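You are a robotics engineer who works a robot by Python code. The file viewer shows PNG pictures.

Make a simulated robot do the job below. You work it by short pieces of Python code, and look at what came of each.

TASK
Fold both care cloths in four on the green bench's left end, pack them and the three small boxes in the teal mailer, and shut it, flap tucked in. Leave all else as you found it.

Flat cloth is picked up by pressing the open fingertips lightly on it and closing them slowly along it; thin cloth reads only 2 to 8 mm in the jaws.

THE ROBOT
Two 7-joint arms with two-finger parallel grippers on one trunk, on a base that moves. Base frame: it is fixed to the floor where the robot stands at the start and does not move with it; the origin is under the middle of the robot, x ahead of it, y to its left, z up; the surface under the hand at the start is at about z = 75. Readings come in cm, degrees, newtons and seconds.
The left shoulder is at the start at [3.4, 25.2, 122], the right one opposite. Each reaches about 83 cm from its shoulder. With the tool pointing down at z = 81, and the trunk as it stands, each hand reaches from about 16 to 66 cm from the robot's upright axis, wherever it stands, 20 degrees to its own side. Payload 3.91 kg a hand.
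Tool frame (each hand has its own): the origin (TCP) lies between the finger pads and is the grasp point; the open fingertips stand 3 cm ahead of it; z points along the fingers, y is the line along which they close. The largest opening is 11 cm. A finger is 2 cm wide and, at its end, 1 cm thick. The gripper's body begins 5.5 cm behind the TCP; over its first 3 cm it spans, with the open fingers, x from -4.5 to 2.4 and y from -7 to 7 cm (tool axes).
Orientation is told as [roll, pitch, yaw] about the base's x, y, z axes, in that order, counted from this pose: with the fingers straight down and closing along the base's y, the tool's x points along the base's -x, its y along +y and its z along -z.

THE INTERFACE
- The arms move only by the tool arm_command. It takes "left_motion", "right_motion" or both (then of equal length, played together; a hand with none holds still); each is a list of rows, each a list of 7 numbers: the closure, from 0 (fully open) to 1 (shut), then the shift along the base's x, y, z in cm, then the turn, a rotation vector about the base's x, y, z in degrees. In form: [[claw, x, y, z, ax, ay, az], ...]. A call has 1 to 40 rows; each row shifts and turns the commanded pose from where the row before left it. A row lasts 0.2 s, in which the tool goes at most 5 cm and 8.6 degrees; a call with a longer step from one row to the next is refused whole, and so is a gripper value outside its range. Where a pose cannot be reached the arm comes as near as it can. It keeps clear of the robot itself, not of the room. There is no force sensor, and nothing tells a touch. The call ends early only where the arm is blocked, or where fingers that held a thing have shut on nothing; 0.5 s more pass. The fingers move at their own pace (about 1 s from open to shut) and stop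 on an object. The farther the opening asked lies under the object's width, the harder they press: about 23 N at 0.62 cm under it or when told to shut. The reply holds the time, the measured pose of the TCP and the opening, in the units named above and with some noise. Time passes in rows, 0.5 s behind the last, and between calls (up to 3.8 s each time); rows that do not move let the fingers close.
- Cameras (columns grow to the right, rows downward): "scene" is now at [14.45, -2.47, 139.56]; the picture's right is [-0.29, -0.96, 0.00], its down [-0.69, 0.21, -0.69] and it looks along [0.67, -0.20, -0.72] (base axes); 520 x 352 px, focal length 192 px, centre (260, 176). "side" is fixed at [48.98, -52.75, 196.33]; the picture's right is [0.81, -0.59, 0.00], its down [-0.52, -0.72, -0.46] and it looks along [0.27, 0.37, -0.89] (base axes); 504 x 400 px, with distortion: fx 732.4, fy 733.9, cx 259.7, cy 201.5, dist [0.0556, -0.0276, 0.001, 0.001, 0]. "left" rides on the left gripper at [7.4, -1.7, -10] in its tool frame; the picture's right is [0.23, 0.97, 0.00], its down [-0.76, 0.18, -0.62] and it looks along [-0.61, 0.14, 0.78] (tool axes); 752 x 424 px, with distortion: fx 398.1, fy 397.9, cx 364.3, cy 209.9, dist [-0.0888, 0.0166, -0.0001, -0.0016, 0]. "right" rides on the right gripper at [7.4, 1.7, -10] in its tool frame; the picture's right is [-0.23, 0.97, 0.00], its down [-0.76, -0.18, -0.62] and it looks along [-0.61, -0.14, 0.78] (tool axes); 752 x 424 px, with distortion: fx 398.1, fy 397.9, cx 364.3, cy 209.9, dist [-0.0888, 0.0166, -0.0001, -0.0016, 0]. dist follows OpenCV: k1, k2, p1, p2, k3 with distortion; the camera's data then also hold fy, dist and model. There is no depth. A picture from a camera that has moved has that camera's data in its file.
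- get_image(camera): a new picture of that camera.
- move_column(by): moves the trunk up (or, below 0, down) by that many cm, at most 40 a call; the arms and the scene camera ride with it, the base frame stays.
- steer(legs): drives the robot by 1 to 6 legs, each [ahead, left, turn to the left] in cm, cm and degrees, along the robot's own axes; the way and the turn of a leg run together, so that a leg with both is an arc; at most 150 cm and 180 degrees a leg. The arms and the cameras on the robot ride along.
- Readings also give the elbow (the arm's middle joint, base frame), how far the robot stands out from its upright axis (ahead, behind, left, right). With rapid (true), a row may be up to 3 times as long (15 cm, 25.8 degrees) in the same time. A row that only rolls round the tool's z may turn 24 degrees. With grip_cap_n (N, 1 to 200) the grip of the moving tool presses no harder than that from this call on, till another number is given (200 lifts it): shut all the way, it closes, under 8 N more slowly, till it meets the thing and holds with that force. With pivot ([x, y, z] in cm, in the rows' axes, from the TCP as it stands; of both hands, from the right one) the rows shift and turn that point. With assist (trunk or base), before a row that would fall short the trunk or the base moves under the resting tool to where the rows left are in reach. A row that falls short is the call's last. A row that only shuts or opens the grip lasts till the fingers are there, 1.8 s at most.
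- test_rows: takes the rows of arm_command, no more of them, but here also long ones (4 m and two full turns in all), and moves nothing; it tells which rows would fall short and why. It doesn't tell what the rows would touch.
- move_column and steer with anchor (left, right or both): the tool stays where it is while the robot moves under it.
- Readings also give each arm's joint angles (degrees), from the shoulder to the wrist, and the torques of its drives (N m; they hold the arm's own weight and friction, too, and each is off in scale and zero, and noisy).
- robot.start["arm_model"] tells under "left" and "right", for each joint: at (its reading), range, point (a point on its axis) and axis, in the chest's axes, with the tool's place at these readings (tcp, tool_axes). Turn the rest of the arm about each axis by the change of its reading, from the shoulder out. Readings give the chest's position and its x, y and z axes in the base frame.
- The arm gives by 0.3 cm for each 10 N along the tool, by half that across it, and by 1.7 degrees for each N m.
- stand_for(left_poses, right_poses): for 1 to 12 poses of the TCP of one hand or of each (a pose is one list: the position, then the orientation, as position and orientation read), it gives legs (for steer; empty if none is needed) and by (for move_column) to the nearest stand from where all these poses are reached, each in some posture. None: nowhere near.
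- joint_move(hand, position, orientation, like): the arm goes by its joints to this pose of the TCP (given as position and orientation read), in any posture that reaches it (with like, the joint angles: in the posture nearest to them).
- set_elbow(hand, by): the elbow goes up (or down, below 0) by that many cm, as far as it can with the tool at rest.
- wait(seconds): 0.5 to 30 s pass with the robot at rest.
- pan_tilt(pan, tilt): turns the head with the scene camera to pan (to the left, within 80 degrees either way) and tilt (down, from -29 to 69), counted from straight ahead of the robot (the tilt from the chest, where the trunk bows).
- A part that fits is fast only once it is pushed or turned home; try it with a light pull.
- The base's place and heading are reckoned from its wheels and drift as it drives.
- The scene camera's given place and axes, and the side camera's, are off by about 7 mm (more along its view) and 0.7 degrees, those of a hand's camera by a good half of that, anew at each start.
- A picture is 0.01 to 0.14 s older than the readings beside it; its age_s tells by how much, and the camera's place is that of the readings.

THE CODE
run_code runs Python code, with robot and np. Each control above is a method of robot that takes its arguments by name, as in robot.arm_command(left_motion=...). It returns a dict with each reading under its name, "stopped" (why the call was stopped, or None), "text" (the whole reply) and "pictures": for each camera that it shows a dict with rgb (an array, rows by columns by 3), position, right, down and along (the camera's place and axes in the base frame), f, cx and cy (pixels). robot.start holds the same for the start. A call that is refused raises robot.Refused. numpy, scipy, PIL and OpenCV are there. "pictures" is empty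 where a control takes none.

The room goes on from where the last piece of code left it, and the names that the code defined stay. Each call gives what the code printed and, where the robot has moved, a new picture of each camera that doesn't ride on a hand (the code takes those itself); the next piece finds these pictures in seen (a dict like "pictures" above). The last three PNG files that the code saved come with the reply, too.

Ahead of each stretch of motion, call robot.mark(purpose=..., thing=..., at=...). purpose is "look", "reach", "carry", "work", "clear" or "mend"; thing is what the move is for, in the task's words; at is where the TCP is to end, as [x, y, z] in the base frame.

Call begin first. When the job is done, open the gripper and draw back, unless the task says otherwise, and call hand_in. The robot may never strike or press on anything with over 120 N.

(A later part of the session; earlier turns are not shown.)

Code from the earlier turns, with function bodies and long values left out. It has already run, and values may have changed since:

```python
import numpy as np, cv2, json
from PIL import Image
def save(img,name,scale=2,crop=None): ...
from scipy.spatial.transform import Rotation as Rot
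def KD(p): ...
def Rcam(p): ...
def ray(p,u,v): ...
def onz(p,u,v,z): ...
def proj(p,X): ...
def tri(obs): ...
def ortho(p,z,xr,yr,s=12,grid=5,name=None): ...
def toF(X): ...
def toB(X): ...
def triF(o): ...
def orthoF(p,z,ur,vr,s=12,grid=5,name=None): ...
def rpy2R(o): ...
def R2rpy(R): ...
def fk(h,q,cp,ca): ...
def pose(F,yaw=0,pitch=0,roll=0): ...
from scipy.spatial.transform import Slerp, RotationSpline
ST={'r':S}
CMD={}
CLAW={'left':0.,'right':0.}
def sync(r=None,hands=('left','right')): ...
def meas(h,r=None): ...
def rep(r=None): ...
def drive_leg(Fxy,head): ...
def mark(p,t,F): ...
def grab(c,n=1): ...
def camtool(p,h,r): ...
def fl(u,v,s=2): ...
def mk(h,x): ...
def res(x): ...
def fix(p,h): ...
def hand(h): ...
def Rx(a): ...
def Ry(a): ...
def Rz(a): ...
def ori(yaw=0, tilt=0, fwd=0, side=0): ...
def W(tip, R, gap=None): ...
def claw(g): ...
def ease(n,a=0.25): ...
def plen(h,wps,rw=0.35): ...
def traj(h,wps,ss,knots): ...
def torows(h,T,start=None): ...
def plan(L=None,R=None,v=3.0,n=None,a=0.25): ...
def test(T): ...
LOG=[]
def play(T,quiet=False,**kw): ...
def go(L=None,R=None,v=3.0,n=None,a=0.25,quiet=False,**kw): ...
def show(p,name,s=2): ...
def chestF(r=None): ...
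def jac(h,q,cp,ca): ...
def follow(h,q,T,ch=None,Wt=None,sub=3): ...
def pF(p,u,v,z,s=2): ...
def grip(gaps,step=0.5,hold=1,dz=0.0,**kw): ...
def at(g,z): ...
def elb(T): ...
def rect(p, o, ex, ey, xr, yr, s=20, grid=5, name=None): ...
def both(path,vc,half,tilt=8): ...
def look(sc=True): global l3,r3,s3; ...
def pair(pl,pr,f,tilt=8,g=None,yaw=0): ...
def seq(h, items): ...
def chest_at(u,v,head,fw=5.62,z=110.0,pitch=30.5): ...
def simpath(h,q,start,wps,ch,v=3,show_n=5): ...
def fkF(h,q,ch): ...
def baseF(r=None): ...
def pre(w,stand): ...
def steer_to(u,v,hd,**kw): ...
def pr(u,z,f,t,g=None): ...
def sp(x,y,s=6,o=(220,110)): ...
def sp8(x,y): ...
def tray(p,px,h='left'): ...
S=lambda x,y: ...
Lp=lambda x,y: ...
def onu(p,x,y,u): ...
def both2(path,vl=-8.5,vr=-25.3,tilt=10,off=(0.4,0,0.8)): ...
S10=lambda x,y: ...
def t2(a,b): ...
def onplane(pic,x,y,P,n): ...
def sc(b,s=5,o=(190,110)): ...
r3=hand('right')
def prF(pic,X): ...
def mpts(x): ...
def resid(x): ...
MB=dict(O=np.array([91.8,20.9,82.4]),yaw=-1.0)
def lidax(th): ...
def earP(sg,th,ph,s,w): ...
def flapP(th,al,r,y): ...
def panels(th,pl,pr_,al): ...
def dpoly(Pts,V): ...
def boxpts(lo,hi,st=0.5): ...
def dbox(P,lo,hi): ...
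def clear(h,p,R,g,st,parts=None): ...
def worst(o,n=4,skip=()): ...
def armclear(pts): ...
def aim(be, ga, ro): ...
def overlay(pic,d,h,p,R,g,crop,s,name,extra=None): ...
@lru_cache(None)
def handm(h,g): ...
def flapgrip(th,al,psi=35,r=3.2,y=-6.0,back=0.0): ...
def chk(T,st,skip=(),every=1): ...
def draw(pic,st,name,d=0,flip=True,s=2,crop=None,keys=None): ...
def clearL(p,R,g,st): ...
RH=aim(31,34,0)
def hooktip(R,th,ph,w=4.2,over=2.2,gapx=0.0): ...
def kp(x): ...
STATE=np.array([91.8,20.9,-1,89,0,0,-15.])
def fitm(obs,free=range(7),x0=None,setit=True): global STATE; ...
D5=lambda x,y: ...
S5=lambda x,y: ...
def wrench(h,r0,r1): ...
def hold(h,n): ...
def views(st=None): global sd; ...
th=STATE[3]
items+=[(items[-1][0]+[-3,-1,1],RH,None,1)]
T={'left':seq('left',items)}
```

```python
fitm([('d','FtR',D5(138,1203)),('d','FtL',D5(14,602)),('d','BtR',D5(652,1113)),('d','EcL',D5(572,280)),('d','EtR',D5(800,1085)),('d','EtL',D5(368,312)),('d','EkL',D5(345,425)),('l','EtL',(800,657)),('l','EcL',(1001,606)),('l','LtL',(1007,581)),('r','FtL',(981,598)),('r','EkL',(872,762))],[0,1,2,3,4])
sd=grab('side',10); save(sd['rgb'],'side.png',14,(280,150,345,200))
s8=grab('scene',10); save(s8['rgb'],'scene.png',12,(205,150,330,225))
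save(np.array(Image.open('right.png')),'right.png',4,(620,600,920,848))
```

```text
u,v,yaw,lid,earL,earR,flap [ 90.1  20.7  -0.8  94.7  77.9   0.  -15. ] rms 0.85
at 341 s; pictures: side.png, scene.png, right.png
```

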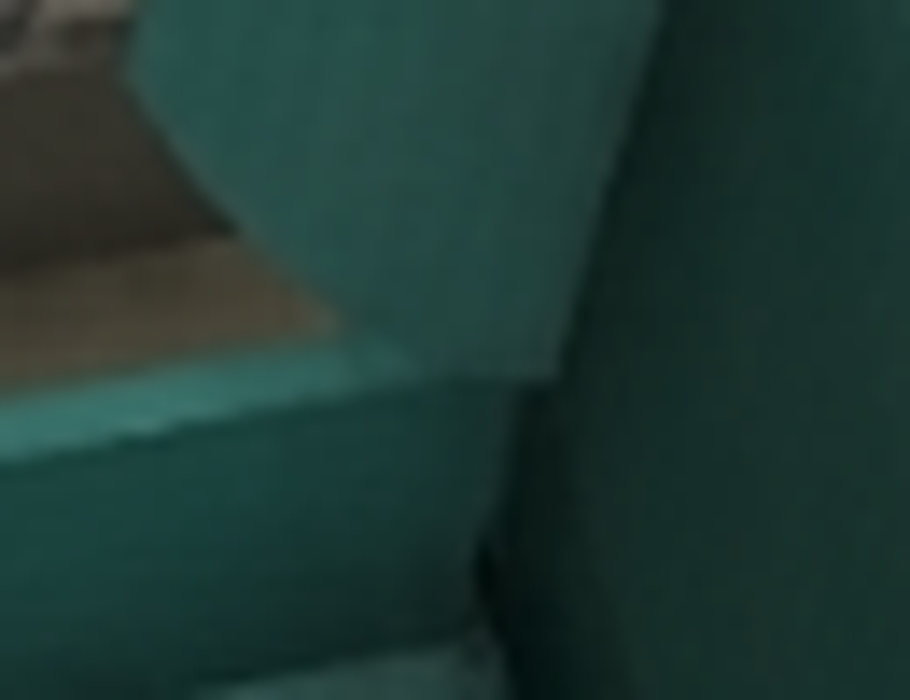

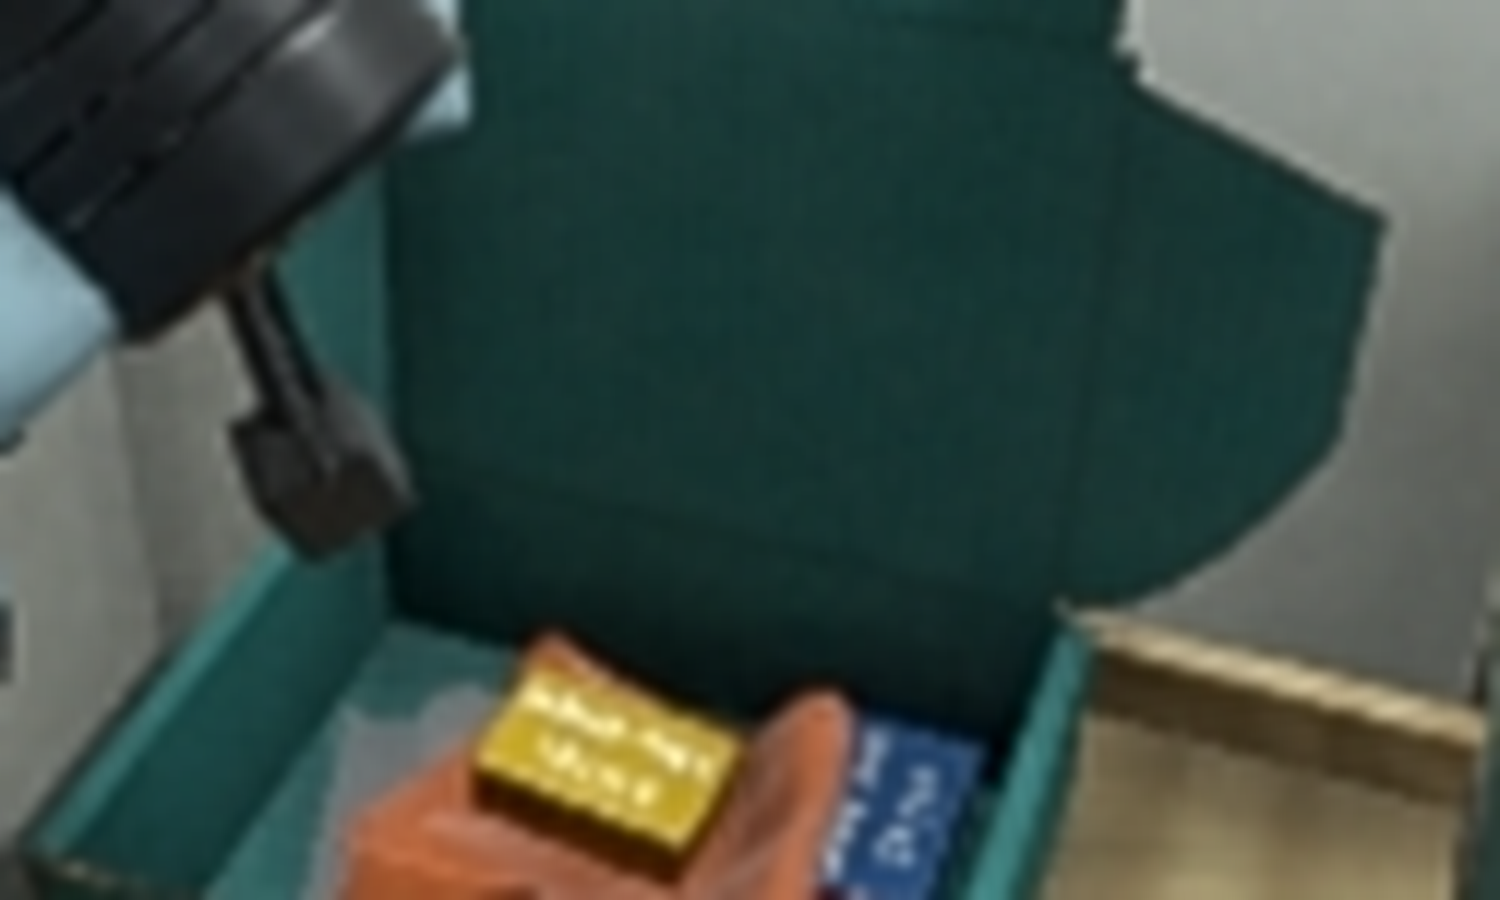

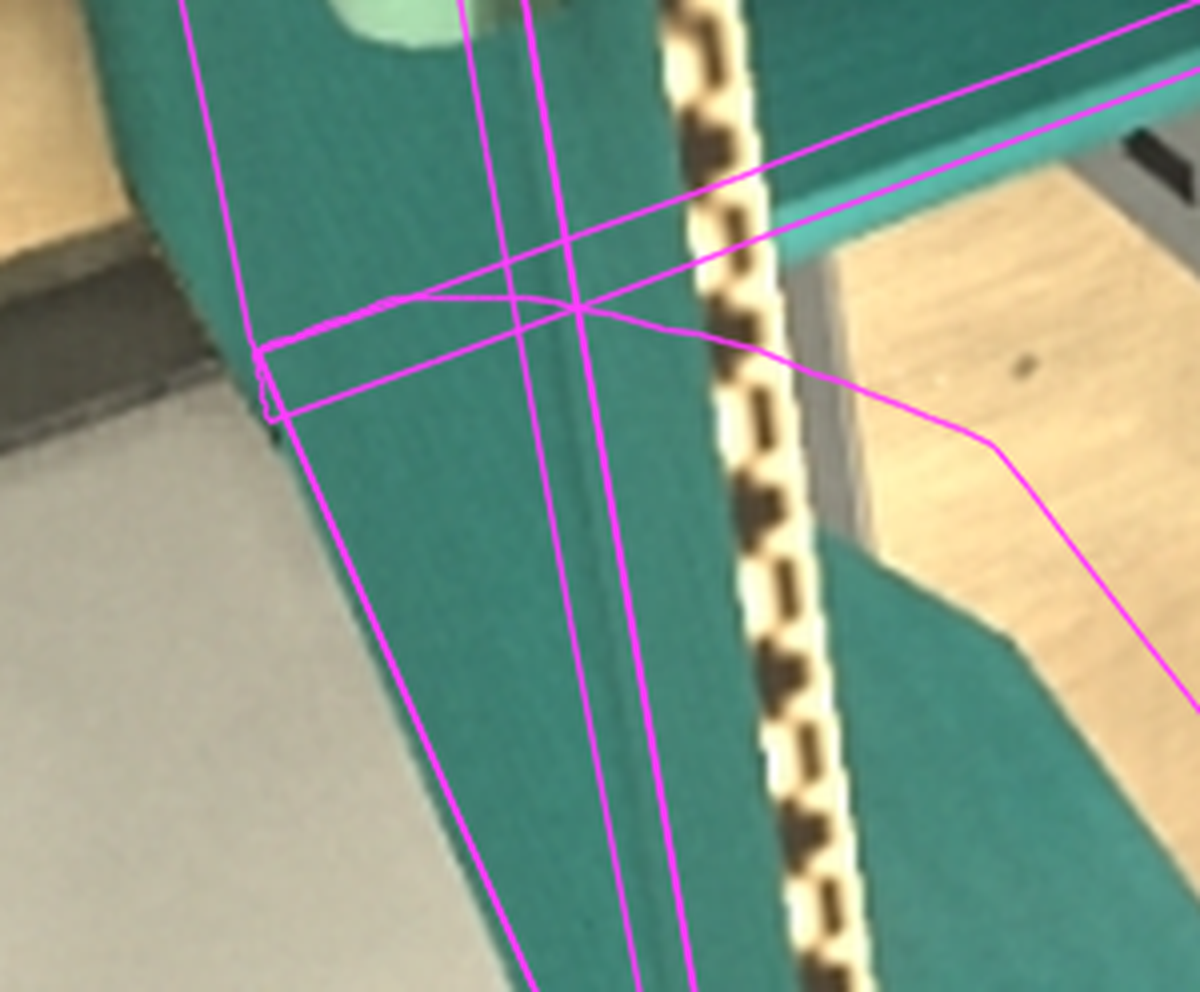

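```python
MBcur=dict(MB)
def flapgrip0(al,du=0.0,back=0.0):
    sv=dict(MB); MB.update(O=np.array([91.8,20.9,82.4]),yaw=-1.0); t,R=flapgrip(89,al,back=back); MB.update(sv); return t+[du,0,0],R
print(flapgrip0(-15)[0],CMD['right'][0]+3*CMD['right'][1][:,2])
n=19; ss=ease(n,0.15); TR=[]
for s in ss:
    t,R=flapgrip0(-15+127*s,1.0*min(1,s*2)); TR.append((t-3*R[:,2],R,1.0))
TL=plan(L=[W((78,29.3,99.3),aim(35,26,0)),W((72,28.5,99),aim(40,14,0))],n=8)['left']; TL+=[TL[-1]]*(n-len(TL))
T={'left':TL,'right':TR}; test(T)
MB.update(O=np.array([92.8,20.8,82.4]),yaw=-1.0)
chk(T,lambda i:(89,78,0,-15+127*ss[i]),[('f+','flap'),('f-','flap')]); MB.update(MBcur)
print(np.abs(np.array(torows('right',TR))[:,4:]).max())
print('rail',[pF(r3,*q,78.3).round(1) for q in [(500,325),(590,706)]])
```

```text
[ 92.17  14.89 102.8 ] [ 92.17  14.89 102.8 ]
test 19 rows: every row is in reach
left n 19 hand [((('body', 'post'), 1.8), 0), ((('body', 'post'), 2.4), 1), ((('body', 'post'), 2.9), 2)] arm post/beam [6.9 0.8] ik err 0.0
   0 elb [44. 36. 97.] wr [ 67.  22. 110.] q [ 96.   6. -53.  89.   7. -91.  55.]
   4 elb [41. 39. 95.] wr [ 60.  22. 112.] q [ 92.  12. -50. 107.  18. -98.  49.]
   9 elb [38. 41. 94.] wr [ 56.  24. 113.] q [  89.   18.  -46.  116.   27. -100.   44.]
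   14 elb [38. 41. 94.] wr [ 56.  24. 113.] q [  89.   18.  -46.  116.   27. -100.   44.]
   18 elb [38. 41. 94.] wr [ 56.  24. 113.] q [  89.   18.  -46.  116.   27. -100.   44.]
right n 19 hand [((('f-', 'lid'), 1.7), 18), ((('f-', 'lid'), 1.8), 17), ((('f-', 'lid'), 1.9), 16)] arm post/beam [32.7 33.1] ik err 0.0
   0 elb [ 74. -23. 103.] wr [ 94.  -3. 115.] q [105.  31. -45.  64.  98. -75. 151.]
   4 elb [ 74. -27. 102.] wr [ 87.  -3. 115.] q [101.  38. -48.  86.  82. -62. 149.]
   9 elb [ 72. -31.  99.] wr [ 79.  -3. 109.] q [ 94.  44. -53. 105.  46. -46. 150.]
   14 elb [ 69. -32.  92.] wr [76. -3. 99.] q [ 77.  42. -51. 109.  -1. -31. 148.]
   18 elb [ 65. -30.  87.] wr [78. -3. 94.] q [ 65.  35. -40. 103. -29. -14. 145.]
6.881809585516911
rail [array([94.1, 12.9, 78.3]), array([94.5, 33. , 78.3])]
at 341 s; pictures: scene, side
```

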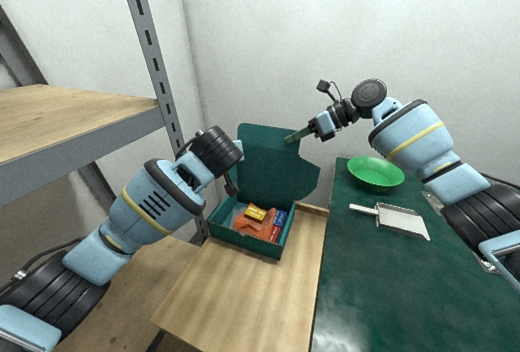

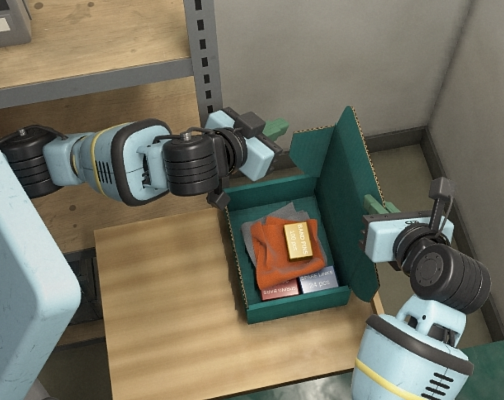

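```python
TL=plan(L=[W((78,29,97.5),aim(33,26,0)),W((72,28,94.5),aim(35,14,0))],n=8)['left']; TL+=[TL[-1]]*(n-len(TL))
chk({'left':TL[:9]},(89,78,0,0))
mark('work','teal mailer flap',flapgrip0(112,1.0)[0])
play({'left':TL,'right':TR})
MB.update(O=np.array([93.3,20.8,82.4]),yaw=-1.0); views((87,78,0,110))
```

```text
left n 9 hand [((('body', 'post'), 1.8), 0), ((('body', 'post'), 2.6), 1), ((('body', 'post'), 3.3), 2)] arm post/beam [7.  4.2] ik err 0.0
   0 elb [43. 36. 96.] wr [ 67.  22. 110.] q [ 95.   6. -54.  89.   6. -90.  55.]
   2 elb [42. 37. 95.] wr [ 63.  21. 110.] q [ 92.   9. -54.  99.   9. -93.  54.]
   4 elb [39. 39. 93.] wr [ 59.  22. 109.] q [ 88.  14. -53. 109.  13. -94.  52.]
   6 elb [36. 41. 91.] wr [ 55.  23. 107.] q [ 84.  20. -52. 117.  18. -91.  49.]
   8 elb [35. 42. 91.] wr [ 55.  24. 107.] q [ 83.  21. -52. 119.  19. -91.  48.]
l tcp [69.62 27.33 96.17] tip [72.01 27.93 94.46] err [ 0.   -0.08 -0.05] [ 0.1 -0.2  0.2] gap 0.0 elb [35. 42. 91.] q [ 83  21 -51 119  18 -91  48]
r tcp [87.82 12.56 97.75] tip [89.45 14.98 98.42] err [-0.01  0.03 -0.02] [ 0.2  0.2 -0. ] gap 0.23 elb [ 65. -30.  86.] q [ 64  34 -39 103 -28 -14 143]
t 344.7 base [22.48 -5.46] 28.6 chest [ 27.57  -2.62 109.87] pitch 30.6 out [69.0, 31.0, 42.0, 50.0]
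NOTE ["left joints allow a turn about the tool's z of: [300.0, -130.0]", "right joints allow a turn about the tool's z of: [160.0, -360.0]"]
at 345 s; pictures: scene, side, right.png, left.png, side.png
```

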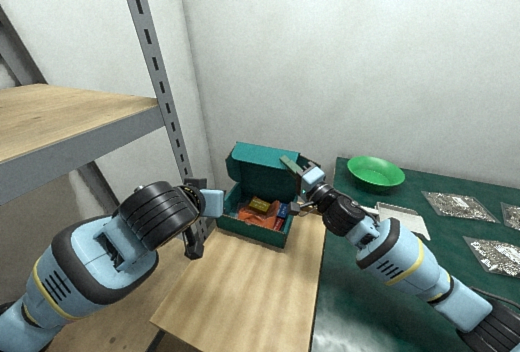

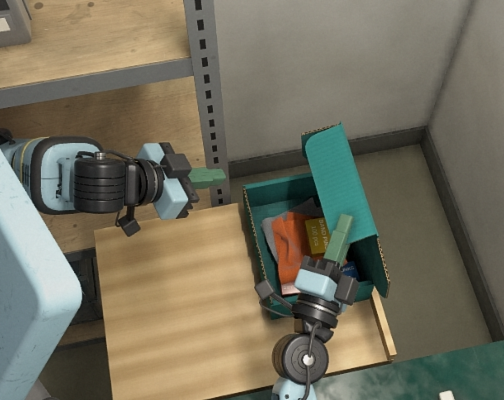

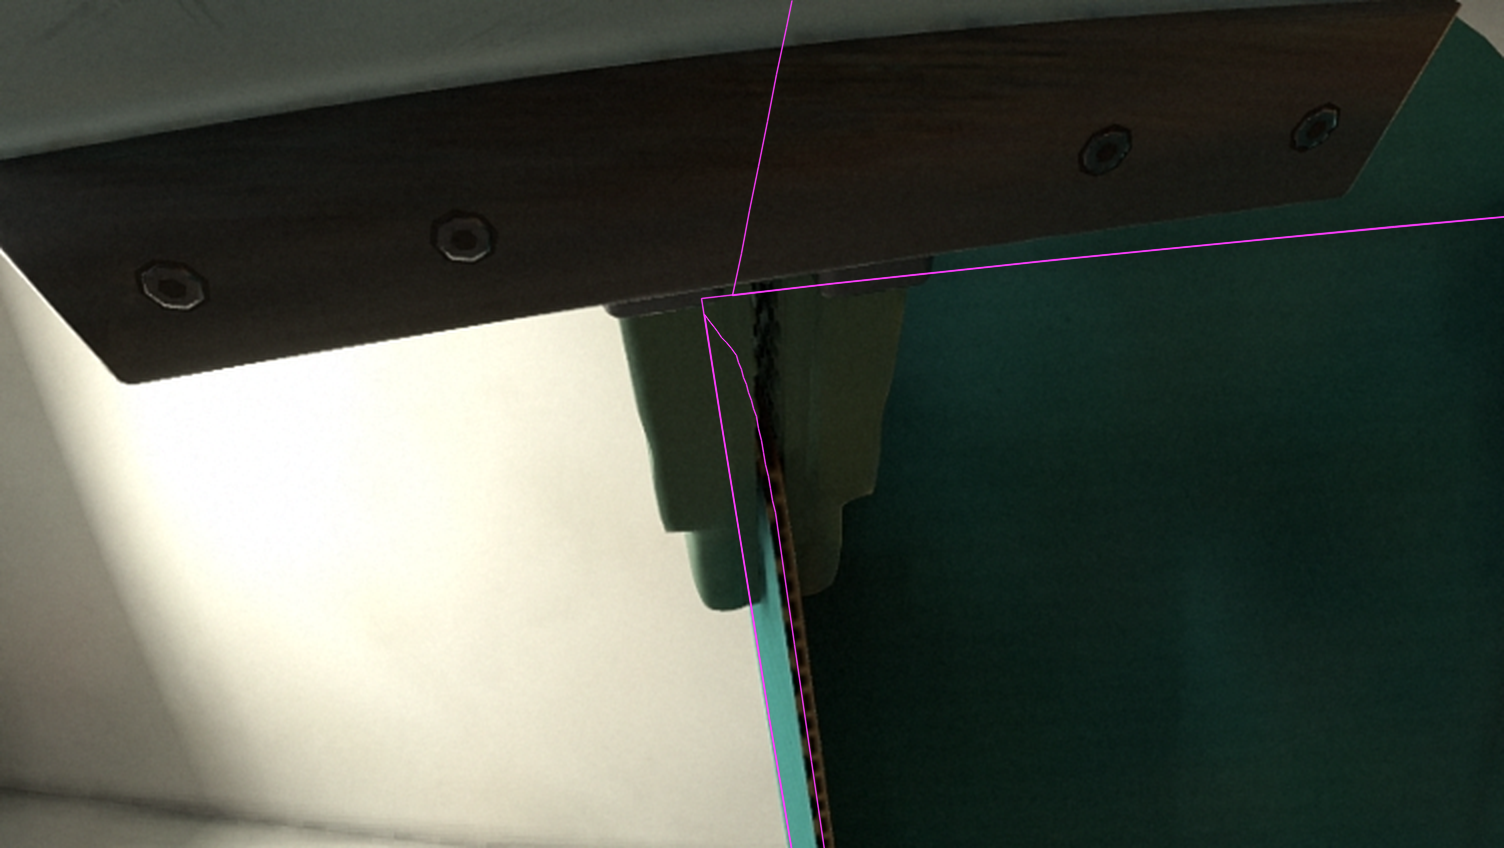

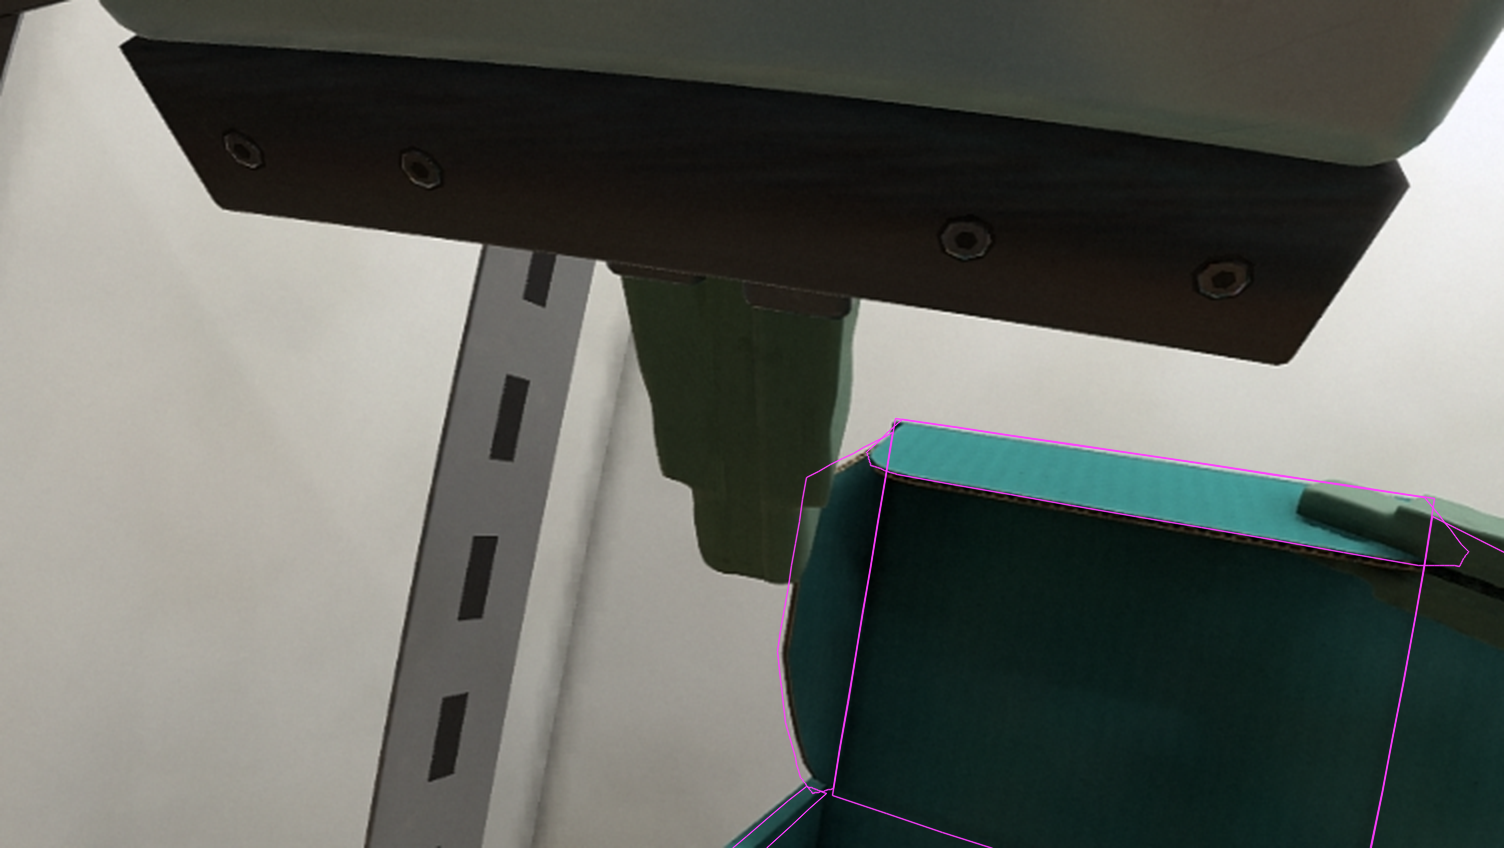

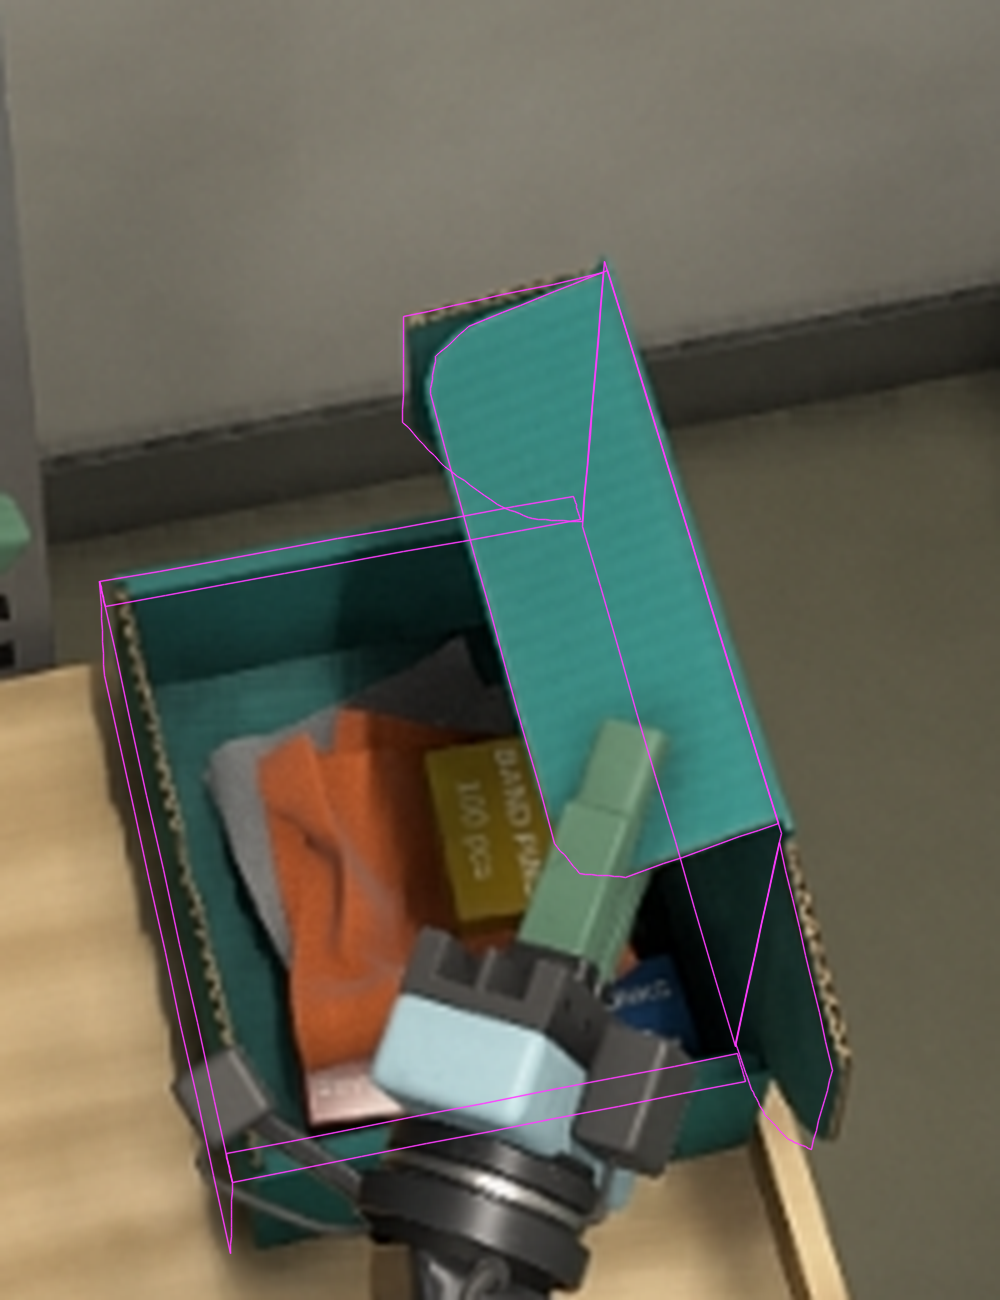

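```python
fitm([('d','FtR',D5(255,1178)),('d','FtL',D5(118,580)),('d','BtR',D5(770,1078)),('d','LtL',D5(605,260)),('d','LtR',D5(792,830)),('d','EtR',D5(850,1060)),('d','EkR',D5(832,1140)),('d','EtL',D5(408,322)),('l','EkL',(785,655)),('l','LtL',(897,423))],[0,1,2,3,4],x0=[93.8,20.8,-1,86,78,0,108])
def eargrip(th,ph,psi=30,s=10.5,w=2.3,back=0.0):
    e,b,n=lidax(th); p=np.radians(ph); er=-np.cos(p)*b+np.sin(p)*n; ps=np.radians(psi)
    z=-np.cos(ps)*er-np.sin(ps)*e; x=-np.sin(ps)*er+np.cos(ps)*e; R=np.c_[x,np.cross(z,x),z]
    return earP(-1,th,ph,s,w)-back*z,R
def rows(lst): return [(t-3*R[:,2],R,c) for t,R,c in lst]
def build(psi,s):
    a=[]
    for al,g in ((104,None),(95,None),(86,None),(77,1.5),(69,3.0),(64,3.4)):
        t,R=flapgrip0(al,1.0+ (112-al)/48*0.7); a.append((t,R,1.0 if g is None else claw(g)))
    A=rows(a); sv=(CMD['right'],CLAW['right']); CMD['right']=A[-1][:2]; CLAW['right']=A[-1][2]
    t,R=flapgrip0(62,1.7,back=6.5); tp,Rp=eargrip(89,0,psi,s,back=6)
    Rm=Slerp([0,1],Rot.from_matrix([R,Rp]))(0.55).as_matrix()
    B=plan(R=[W(t,R,3.4),W((89.8,2.0,100.0),Rm,3.4),W(tp,Rp,3.2)],v=2.8)['right']; CMD['right'],CLAW['right']=sv
    C=rows([eargrip(89,0,psi,s)+(claw(1.4),)]+[eargrip(89,ph,psi,s)+(1.0,) for ph in np.arange(7,106,7)]+[eargrip(t_,95,psi,s)+(1.0,) for t_ in np.arange(85,54,-5)])
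    return A,B,C
for psi,s in ((30,10.5),(40,10.0)):
    A,B,C=build(psi,s); print('psi',psi)
    chk({'right':A+B},(88,78,0,66),[('f+','flap'),('f-','flap')])
    print('  flap vs fingers',[round(min(v for k,v in clear('right',p,R,(1-c)*11,(88,78,0,66)).items() if k[1]=='flap'),1) for p,R,c in B])
    st=[(89,78,0,66)]+[(89,78,ph,66) for ph in np.arange(7,106,7)]+[(t_,85,95,66) for t_ in np.arange(85,54,-5)]
    o=follow('right',ST['r']['right_joint angles'],A+B+C)[len(A+B):]
    for i in (0,5,10,13,15,19,22): print('  ',st[i],'elb',o[i][1][3].round(0),'wr',o[i][1][5].round(0),'q',o[i][0].round(0),round(o[i][2],1),worst(clear('right',*C[i][:2],0.3,st[i]),2,[('f+','earR'),('f-','earR')]))
    test({'right':A+B+C})
```

```text
u,v,yaw,lid,earL,earR,flap [ 94.1  20.9  -0.3  85.2  79.3   0.  108. ] rms 0.69
psi 30
right n 19 hand [((('f-', 'earR'), 1.4), 18), ((('f+', 'earR'), 1.6), 17), ((('f+', 'earR'), 1.8), 16)] arm post/beam [32.7 33.3] ik err 0.0
   0 elb [ 67. -31.  89.] wr [77. -3. 96.] q [ 70.  38. -45. 106. -18. -21. 146.]
   4 elb [ 71. -32.  97.] wr [ 78.  -3. 105.] q [ 90.  45. -56. 108.  26. -39. 152.]
   9 elb [ 70. -38. 100.] wr [ 76.  -9. 109.] q [ 91.  56. -53. 119.  41. -43. 155.]
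   14 elb [ 69. -41. 103.] wr [ 86. -17. 110.] q [ 94.  64. -54. 101.  99. -45. 135.]
   18 elb [ 71. -36. 101.] wr [ 93. -16. 107.] q [ 95.  54. -53.  80. 114. -58. 130.]
  flap vs fingers [np.float64(1.3), np.float64(1.2), np.float64(1.5), np.float64(3.0), np.float64(4.7), np.float64(6.2), np.float64(7.7), np.float64(8.4), np.float64(8.4), np.float64(8.2), np.float64(8.0), np.float64(8.0), np.float64(7.9)]
   (89, 78, 0, 66) elb [ 72. -33. 100.] wr [ 94. -11. 104.] q [ 95.  47. -56.  76. 111. -54. 130.] 0.0 [(('f+', 'lid'), 1.7), (('f-', 'lid'), 1.7)]
   (89, 78, np.int64(35), 66) elb [ 69. -32.  92.] wr [ 81.  -7. 104.] q [ 74.  41. -34. 105.  46. -57. 172.] 0.4 [(('f-', 'lid'), 1.7), (('f+', 'lid'), 1.7)]
   (89, 78, np.int64(70), 66) elb [51. -4. 84.] wr [ 74.   3. 104.] q [ 61. -23.   4. 108. -27. -74. 172.] 0.0 [(('f+', 'lid'), 1.7), (('f-', 'lid'), 1.7)]
   (89, 78, np.int64(91), 66) elb [53. -3. 86.] wr [ 77.   6. 103.] q [ 66. -23.   7.  97. -60. -70. 172.] 10.6 [(('f-', 'lid'), 1.7), (('f+', 'lid'), 1.7)]
   (89, 78, np.int64(105), 66) elb [55. -2. 88.] wr [ 80.  10. 103.] q [ 73. -23.   8.  85. -74. -79. 172.] 11.8 [(('f-', 'lid'), 1.3), (('f+', 'lid'), 1.7)]
   (np.int64(70), 85, 95, 66) elb [46. -6. 81.] wr [71.  9. 93.] q [ 50. -23.  -3.  98. -79. -52. 172.] 7.7 [(('f-', 'lid'), 1.6), (('f+', 'lid'), 1.7)]
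   (np.int64(55), 85, 95, 66) elb [44. -9. 79.] wr [64. 13. 87.] q [ 44. -18. -19.  93. -94. -52. 172.] 0.1 [(('f-', 'lid'), 1.6), (('body', 'front'), 1.6)]
test 42 rows: right hand would fall short: row 29, 30, 31, 32, 33, 34, 35, 36, 37, 38, 39, 40 (row 29: the arm would meet the robot's body; short by 0.6 cm and 7.0 degrees; another posture of the arm reaches the last pose; with assist the robot looks for a place from which the rows are in reach)
psi 40
right n 19 hand [((('f-', 'earR'), 1.2), 18), ((('f+', 'earR'), 1.5), 17), ((('f+', 'earR'), 1.6), 16)] arm post/beam [32.7 33.3] ik err 0.0
   0 elb [ 67. -31.  89.] wr [77. -3. 96.] q [ 70.  38. -45. 106. -18. -21. 146.]
   4 elb [ 71. -32.  97.] wr [ 78.  -3. 105.] q [ 90.  45. -56. 108.  26. -39. 152.]
   9 elb [ 70. -38. 100.] wr [ 76.  -9. 109.] q [ 91.  56. -53. 119.  41. -44. 155.]
   14 elb [ 70. -40. 103.] wr [ 85. -15. 112.] q [ 97.  62. -54. 101.  92. -53. 141.]
   18 elb [ 72. -34. 103.] wr [ 93. -13. 110.] q [101.  51. -55.  79. 105. -66. 138.]
  flap vs fingers [np.float64(1.3), np.float64(1.2), np.float64(1.5), np.float64(3.0), np.float64(4.6), np.float64(6.1), np.float64(7.6), np.float64(8.3), np.float64(8.2), np.float64(8.0), np.float64(7.6), np.float64(7.4), np.float64(7.1)]
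   (89, 78, 0, 66) elb [ 73. -31. 101.] wr [ 94.  -8. 107.] q [ 99.  44. -57.  75. 101. -62. 138.] 0.0 [(('f+', 'lid'), 1.5), (('f-', 'lid'), 1.5)]
   (89, 78, np.int64(35), 66) elb [ 71. -32.  96.] wr [ 83.  -5. 106.] q [ 85.  43. -44. 101.  52. -64. 172.] 0.2 [(('f-', 'lid'), 1.5), (('f+', 'lid'), 1.5)]
   (89, 78, np.int64(70), 66) elb [54. -3. 86.] wr [ 76.   4. 106.] q [ 67. -21.   4. 103. -27. -86. 172.] 0.0 [(('f+', 'lid'), 1.5), (('f-', 'lid'), 1.5)]
   (89, 78, np.int64(91), 66) elb [55. -2. 88.] wr [ 79.   6. 106.] q [ 72. -23.  10.  94. -57. -81. 172.] 10.4 [(('f-', 'lid'), 1.5), (('f+', 'lid'), 1.5)]
   (89, 78, np.int64(105), 66) elb [57. -1. 90.] wr [ 82.   8. 106.] q [ 79. -23.  13.  83. -70. -85. 172.] 13.0 [(('f-', 'lid'), 1.2), (('f+', 'lid'), 1.5)]
   (np.int64(70), 85, 95, 66) elb [49. -5. 82.] wr [73.  8. 97.] q [ 55. -23.  -0.  99. -71. -62. 172.] 9.8 [(('f-', 'lid'), 1.4), (('f+', 'lid'), 1.5)]
   (np.int64(55), 85, 95, 66) elb [43. -7. 80.] wr [67. 10. 89.] q [ 44. -23.  -9.  97. -86. -49. 172.] 4.6 [(('f-', 'lid'), 1.4), (('f+', 'lid'), 1.5)]
test 42 rows: right hand would fall short: row 29, 30, 31, 32, 33, 34, 35, 36, 37, 38, 39, 40 (row 29: the arm would meet the robot's body; short by 0.5 cm and 6.0 degrees; another posture of the arm reaches the last pose; with assist the robot looks for a place from which the rows are in reach)
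at 345 s; pictures: scene, side
```

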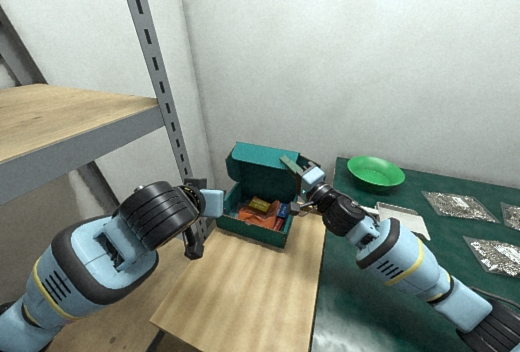

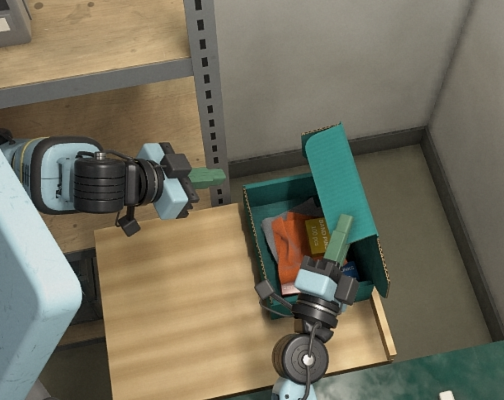

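```python
def eargrip(th,ph,psi=30,s=10.5,w=2.5,back=0.0):
    e,b,n=lidax(th); p=np.radians(ph); er=-np.cos(p)*b+np.sin(p)*n; ps=np.radians(psi)
    z=-np.cos(ps)*er-np.sin(ps)*e; x=np.sin(ps)*er-np.cos(ps)*e; R=np.c_[x,np.cross(z,x),z]
    return earP(-1,th,ph,s,w)-back*z,R
sk=[('f+','earR'),('f-','earR')]
for psi in (30,36,42,48):
    for s in (9,10.5):
        print(psi,s,[ (st[0],st[2],worst(clear('right',*rows([eargrip(st[0],st[2],psi,s)+(1,)])[0][:2],0.3,st),1,sk+[('f+','lid'),('f-','lid')])) for st in ((89,78,102,74),(70,85,95,74),(62,85,95,74),(56,85,95,74))])
def build(psi,s,alr=64):
    a=[]
    for al,g in ((104,None),(95,None),(86,None),(77,1.5),(69,3.0),(alr,3.4)):
        t,R=flapgrip0(al,1.0+ (112-al)/48*0.9); a.append((t,R,1.0 if g is None else claw(g)))
    A=rows(a); sv=(CMD['right'],CLAW['right']); CMD['right']=A[-1][:2]; CLAW['right']=A[-1][2]
    t,R=flapgrip0(alr,1.9,back=6.5); tp,Rp=eargrip(89,0,psi,s,back=6.5)
    Rm=Slerp([0,1],Rot.from_matrix([R,Rp]))(0.6).as_matrix()
    B=plan(R=[W(t,R,3.4),W((89.5,1.0,98.8),Rm,3.4),W(tp,Rp,3.2)],v=3.4)['right']; CMD['right'],CLAW['right']=sv
    C=rows([eargrip(89,0,psi,s)+(claw(1.4),)]+[eargrip(89,ph,psi,s)+(1.0,) for ph in np.arange(7,106,7)]+[eargrip(t_,95,psi,s)+(1.0,) for t_ in np.arange(85,54,-5)])
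    return A,B,C
for psi,s in ((38,10),):
    A,B,C=build(psi,s); print('psi',psi)
    chk({'right':A+B},(88,78,0,66),[('f+','flap'),('f-','flap')])
    st=[(89,78,0,66)]+[(89,78,ph,66) for ph in np.arange(7,106,7)]+[(t_,85,95,66) for t_ in np.arange(85,54,-5)]
    o=follow('right',ST['r']['right_joint angles'],A+B+C)[len(A+B):]
    for i in (0,5,10,13,15,19,21,22): print('  ',st[i],'elb',o[i][1][3].round(0),'wr',o[i][1][5].round(0),'q',o[i][0].round(0),round(o[i][2],1))
    test({'right':A+B+C})
```

```text
30 9 [(89, 102, [(('body', 'flap'), 1.9)]), (70, 95, [(('cam', 'front'), 1.3)]), (62, 95, [(('cam', 'front'), 0.6)]), (56, 95, [(('cam', 'front'), 0.4)])]
30 10.5 [(89, 102, [(('body', 'flap'), 0.7)]), (70, 95, [(('body', 'flap'), 1.0)]), (62, 95, [(('body', 'flap'), 1.0)]), (56, 95, [(('body', 'flap'), 1.0)])]
36 9 [(89, 102, [(('body', 'flap'), 0.9)]), (70, 95, [(('body', 'flap'), 1.1)]), (62, 95, [(('body', 'flap'), 1.1)]), (56, 95, [(('body', 'flap'), 1.1)])]
36 10.5 [(89, 102, [(('body', 'flap'), -0.0)]), (70, 95, [(('body', 'flap'), 0.1)]), (62, 95, [(('body', 'flap'), 0.1)]), (56, 95, [(('body', 'flap'), 0.1)])]
42 9 [(89, 102, [(('body', 'flap'), -0.1)]), (70, 95, [(('body', 'flap'), 0.2)]), (62, 95, [(('body', 'flap'), 0.2)]), (56, 95, [(('body', 'flap'), 0.2)])]
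42 10.5 [(89, 102, [(('body', 'flap'), -0.1)]), (70, 95, [(('body', 'flap'), 0.1)]), (62, 95, [(('body', 'flap'), 0.1)]), (56, 95, [(('body', 'flap'), 0.1)])]
48 9 [(89, 102, [(('body', 'flap'), -0.1)]), (70, 95, [(('body', 'flap'), -0.1)]), (62, 95, [(('body', 'flap'), -0.1)]), (56, 95, [(('body', 'flap'), -0.1)])]
48 10.5 [(89, 102, [(('body', 'flap'), -0.1)]), (70, 95, [(('body', 'flap'), -0.0)]), (62, 95, [(('body', 'flap'), -0.0)]), (56, 95, [(('body', 'flap'), -0.0)])]
psi 38
right n 28 hand [((('f+', 'earR'), 1.4), 27), ((('f+', 'earR'), 1.7), 26), ((('f-', 'earR'), 1.8), 25)] arm post/beam [32.7 33.3] ik err 0.0
   0 elb [ 67. -31.  89.] wr [77. -3. 96.] q [ 70.  38. -45. 106. -18. -21. 146.]
   7 elb [ 72. -34.  99.] wr [ 77.  -4. 107.] q [ 91.  48. -56. 111.  33. -41. 153.]
   14 elb [ 67. -44. 107.] wr [ 81. -16. 106.] q [111.  72. -82. 114.  87. -13.  77.]
   20 elb [ 69. -43. 105.] wr [ 88. -19. 107.] q [102.  67. -68.  96. 126. -41. -13.]
   27 elb [ 72. -36. 105.] wr [ 93. -14. 110.] q [108.  55. -68.  80. 115. -59. -46.]
   (89, 78, 0, 66) elb [ 73. -32. 104.] wr [ 94.  -9. 106.] q [106.  48. -70.  75. 112. -54. -46.] 0.0
   (89, 78, np.int64(35), 66) elb [ 73. -35. 106.] wr [ 82.  -6. 106.] q [112.  53. -84. 102.  57. -44.  34.] 0.0
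   (89, 78, np.int64(70), 66) elb [ 74. -27. 104.] wr [ 75.   4. 106.] q [110.  39. -82. 105.  31. -80.  78.] 0.0
   (89, 78, np.int64(91), 66) elb [ 74. -20. 104.] wr [ 74.  11. 106.] q [111.  26. -82.  94.  28. -98.  91.] 0.0
   (89, 78, np.int64(105), 66) elb [ 73. -15. 104.] wr [ 74.  16. 106.] q [ 111.   18.  -82.   83.   28. -107.   98.] 0.0
   (np.int64(70), 85, 95, 66) elb [ 73. -17. 102.] wr [67. 13. 98.] q [ 108.   22.  -94.   99.    9. -108.  105.] 0.0
   (np.int64(60), 85, 95, 66) elb [ 73. -16. 101.] wr [65. 13. 93.] q [ 107.   20. -100.   98.   -1. -112.  110.] 0.0
   (np.int64(55), 85, 95, 66) elb [ 72. -16. 100.] wr [64. 13. 90.] q [ 106.   19. -104.   97.   -6. -114.  112.] 0.0
test 51 rows: every row is in reach
at 345 s; pictures: scene, side
```

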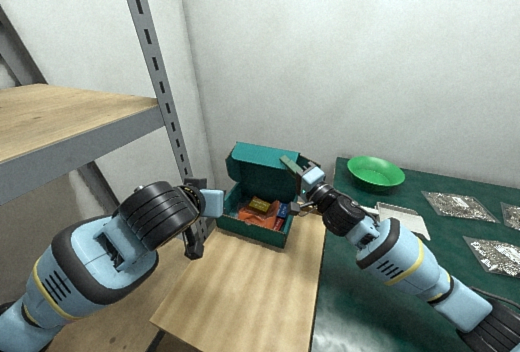

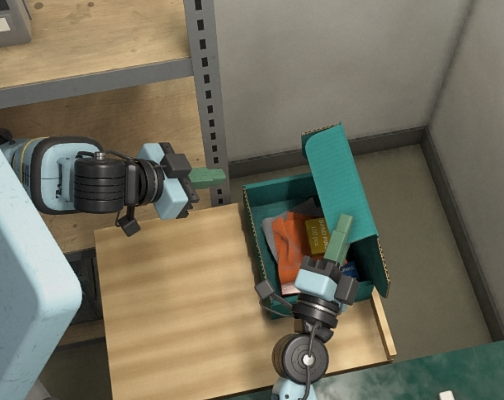

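```python
t,R=flapgrip0(112,1.0); up=R[:,1]*np.sign(R[2,1]); print(up.round(2))
A=seq('right',[(t+0.9*up,R,2.6,2),(t+2.6*up,R,6.2,2)])
sv=(CMD['right'],CLAW['right']); CMD['right']=A[-1][:2]; CLAW['right']=A[-1][2]
psi,s_,w_=34,9.6,3.0
tp,Rp=eargrip(89,0,psi,s_,w_,back=6.0)
Sl=Slerp([0,1],Rot.from_matrix([R,Rp]))
B=plan(R=[W(t+2.6*up-7*R[:,2],Sl(0.1).as_matrix(),6.0),W((88.5,2.5,97.5),Sl(0.6).as_matrix(),4.5),W(tp,Rp,3.2)],v=3.2)['right']; CMD['right'],CLAW['right']=sv
print(tp.round(1))
chk({'right':A+B},(89,78,0,66),[('f+','flap'),('f-','flap')]); test({'right':A+B})
print('flap vs fingers',[[round(float(min(v for k,v in clear('right',p,R_,(1-c)*11,(89,78,0,al)).items() if k[1]=='flap')),1) for p,R_,c in (A+B)[3:10]] for al in (58,78)])
print('cam z min',min((p+handm('right',3.0)['cam']@R_.T)[:,2].min() for p,R_,c in A+B))
```

```text
[-0.39  0.01  0.92]
[93.8  2.7 95.4]
right n 20 hand [((('f-', 'earR'), 1.3), 16), ((('f-', 'earR'), 1.3), 17), ((('f-', 'earR'), 1.6), 15)] arm post/beam [32.7 35.8] ik err 0.0
   0 elb [ 65. -30.  87.] wr [77. -3. 94.] q [ 65.  35. -40. 104. -27. -15. 143.]
   5 elb [ 66. -34.  89.] wr [75. -5. 96.] q [ 65.  41. -42. 111. -24. -18. 143.]
   10 elb [ 66. -44.  98.] wr [ 80. -17.  98.] q [ 70.  65. -47. 111. -26.   8. 139.]
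   14 elb [ 68. -42. 102.] wr [ 88. -19. 103.] q [ 92.  66. -62.  96. -45.  35. 139.]
   19 elb [ 72. -37. 104.] wr [ 93. -16. 108.] q [105.  56. -68.  80. -61.  55. 130.]
test 20 rows: every row is in reach
flap vs fingers [[0.8, 0.9, 1.7, 3.6, 5.1, 6.0, 6.9], [1.9, 2.1, 2.5, 3.3, 4.6, 5.5, 6.4]]
cam z min 90.5119613931221
at 345 s; pictures: scene, side
```

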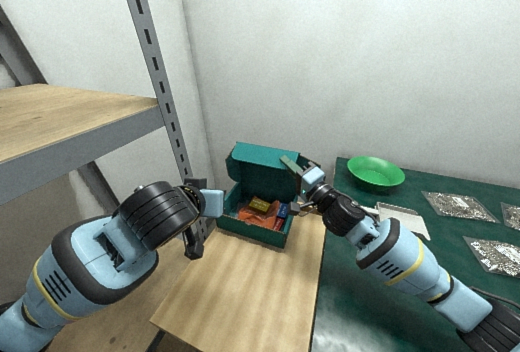

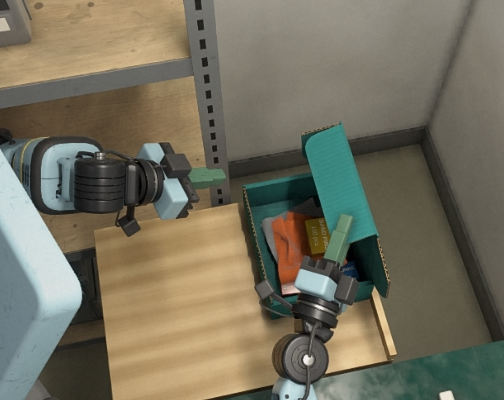

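```python
def point(R,d):
    d=np.array(d,float); d/=np.linalg.norm(d); ax=np.cross(R[:,2],d); return Rot.from_rotvec(ax/np.linalg.norm(ax)*np.arccos(R[:,2]@d)).as_matrix()@R
sv=(CMD['right'],CLAW['right']); CMD['right']=A[-1][:2]; CLAW['right']=A[-1][2]
R1=point(R,(0.58,0.81,0.0)); R2=point(Slerp([0,1],Rot.from_matrix([R,Rp]))(0.45).as_matrix(),(0.45,0.8,-0.38))
B=plan(R=[W(t+2.6*up-6.5*R[:,2]+[0,0,0.3],R1,6.0),W((88,3.5,97.3),R2,4.6),W(tp,Rp,3.2)],v=3.2)['right']; CMD['right'],CLAW['right']=sv
chk({'right':A+B},(89,78,0,66),[('f+','flap'),('f-','flap')])
print('flap vs fingers',[[round(float(min(v for k,v in clear('right',p,R_,(1-c)*11,(89,78,0,al)).items() if k[1]=='flap')),1) for p,R_,c in (A+B)[3:10]] for al in (58,78)])
C=rows([eargrip(89,0,psi,s_,w_)+(claw(1.4),)]+[eargrip(89,ph,psi,s_,w_)+(1.0,) for ph in np.arange(7,106,7)]+[eargrip(t_,95,psi,s_,w_)+(1.0,) for t_ in np.arange(85,59,-5)])
o=follow('right',ST['r']['right_joint angles'],A+B+C)
print(np.array([a[0] for a in o]).round(0)[::3]); test({'right':A+B+C})
```

```text
right n 22 hand [((('f-', 'earR'), 1.3), 18), ((('f-', 'earR'), 1.4), 17), ((('f-', 'earR'), 1.4), 19)] arm post/beam [32.7 35.8] ik err 0.0
   0 elb [ 65. -30.  87.] wr [77. -3. 94.] q [ 65.  35. -40. 104. -27. -15. 143.]
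   5 elb [ 67. -34.  90.] wr [75. -5. 97.] q [ 69.  43. -46. 113. -18. -25. 142.]
   10 elb [ 68. -43. 103.] wr [ 75. -13. 103.] q [ 95.  68. -71. 122.  18. -25. 114.]
   16 elb [ 69. -42. 110.] wr [ 86. -16. 106.] q [ 127.   67. -103.  101.  121.  -22.  -19.]
   21 elb [ 72. -37. 109.] wr [ 93. -16. 108.] q [120.  58. -91.  80. 133. -48. -57.]
flap vs fingers [[0.8, 0.9, 1.5, 2.9, 4.0, 4.7, 5.3], [1.9, 2.1, 2.5, 3.2, 3.8, 4.3, 4.9]]
[[  65.   35.  -40.  104.  -27.  -15.  143.]
 [  68.   37.  -42.  107.  -24.  -19.  143.]
 [  71.   48.  -49.  119.  -13.  -30.  142.]
 [  86.   64.  -63.  123.    9.  -28.  125.]
 [ 113.   70.  -89.  119.   40.  -23.   85.]
 [ 134.   67. -112.  107.  107.  -15.    4.]
 [ 121.   62.  -94.   90.  131.  -37.  -44.]
 [ 120.   58.  -91.   80.  133.  -48.  -57.]
 [ 126.   54. -106.   90.  116.  -24.  -28.]
 [ 132.   53. -113.  105.   47.  -28.   56.]
 [ 126.   47. -105.  110.   32.  -57.   82.]
 [ 124.   34. -103.  105.   32.  -81.   97.]
 [ 122.   21. -100.   91.   37.  -98.  107.]
 [ 121.   22. -106.   97.   28. -101.  113.]
 [ 118.   17. -114.   98.   14. -109.  122.]]
test 44 rows: every row is in reach
at 345 s; pictures: scene, side
```

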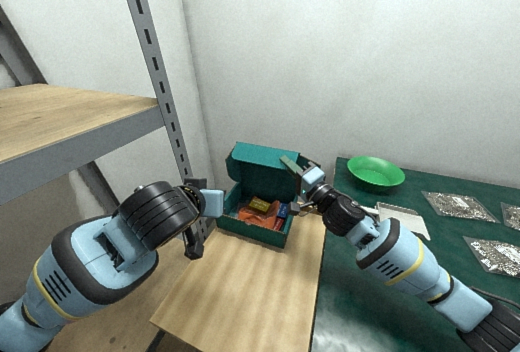

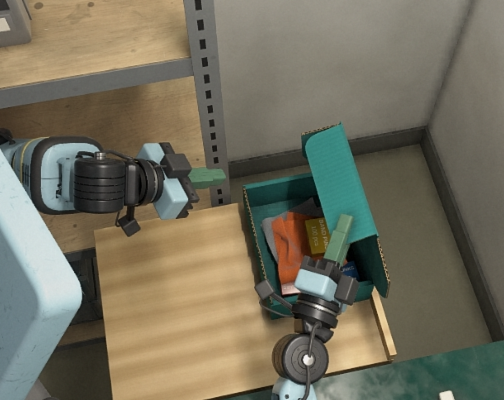

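```python
sv=(CMD['right'],CLAW['right']); CMD['right']=A[-1][:2]; CLAW['right']=A[-1][2]
R2=point(Slerp([0,1],Rot.from_matrix([R,Rp]))(0.45).as_matrix(),(0.42,0.73,-0.54))
B=plan(R=[W(t+2.6*up-6.5*R[:,2]+[0,0,0.3],R1,6.0),W((88,3.2,97.0),R2,4.6),W(tp,Rp,3.2)],v=3.2)['right']; CMD['right'],CLAW['right']=sv
o=follow('right',ST['r']['right_joint angles'],A+B+C); print(np.array([a[0] for a in o]).round(0)[::4])
print(min(worst(clear('right',p,R_,(1-c)*11,(89,78,0,66)),1)[0][1] for p,R_,c in B))
mark('clear','teal mailer flap',A[-1][0]); play({'right':A},quiet=True)
mark('reach','teal mailer right ear',eargrip(89,0,psi,s_,w_)[0]); play({'right':B})
views((89,78,0,70))
```

```text
[[  65.   35.  -40.  104.  -27.  -15.  143.]
 [  69.   39.  -44.  109.  -22.  -21.  143.]
 [  80.   59.  -57.  124.    3.  -32.  134.]
 [ 115.   69.  -88.  120.   50.  -28.   82.]
 [ 125.   67.  -97.  106.   95.  -28.   14.]
 [ 116.   60.  -86.   85.  127.  -45.  -47.]
 [ 116.   54.  -90.   84.  121.  -36.  -42.]
 [ 129.   54. -109.  105.   48.  -30.   53.]
 [ 122.   43. -101.  109.   30.  -67.   86.]
 [ 120.   26.  -98.   96.   33.  -94.  103.]
 [ 119.   22. -103.   97.   25. -102.  111.]
 [ 115.   16. -115.   97.    7. -113.  122.]]
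1.3
NOTE ["right joints allow a turn about the tool's z of: [150.0, -360.0]"]
l tcp [69.63 27.35 96.22] tip [72.02 27.96 94.51] err [ 0.01 -0.05 -0.  ] [ 0.1 -0.2  0.2] gap 0.0 elb [35. 42. 91.] q [ 83  21 -51 119  18 -91  48]
r tcp [93.78  0.24 96.93] tip [93.83  2.73 95.26] err [ 0.07  0.05 -0.1 ] [ 0.2 -0.1  0.1] gap 3.36 elb [ 72. -37. 106.] q [112  58 -78  80 126 -51 -54]
t 350.1 base [22.48 -5.46] 28.6 chest [ 27.59  -2.61 109.87] pitch 30.6 out [69.0, 31.0, 42.0, 58.0]
NOTE ["right joints allow a turn about the tool's z of: [240.0, -120.0]"]
at 350 s; pictures: scene, side, right.png, left.png, side.png
```

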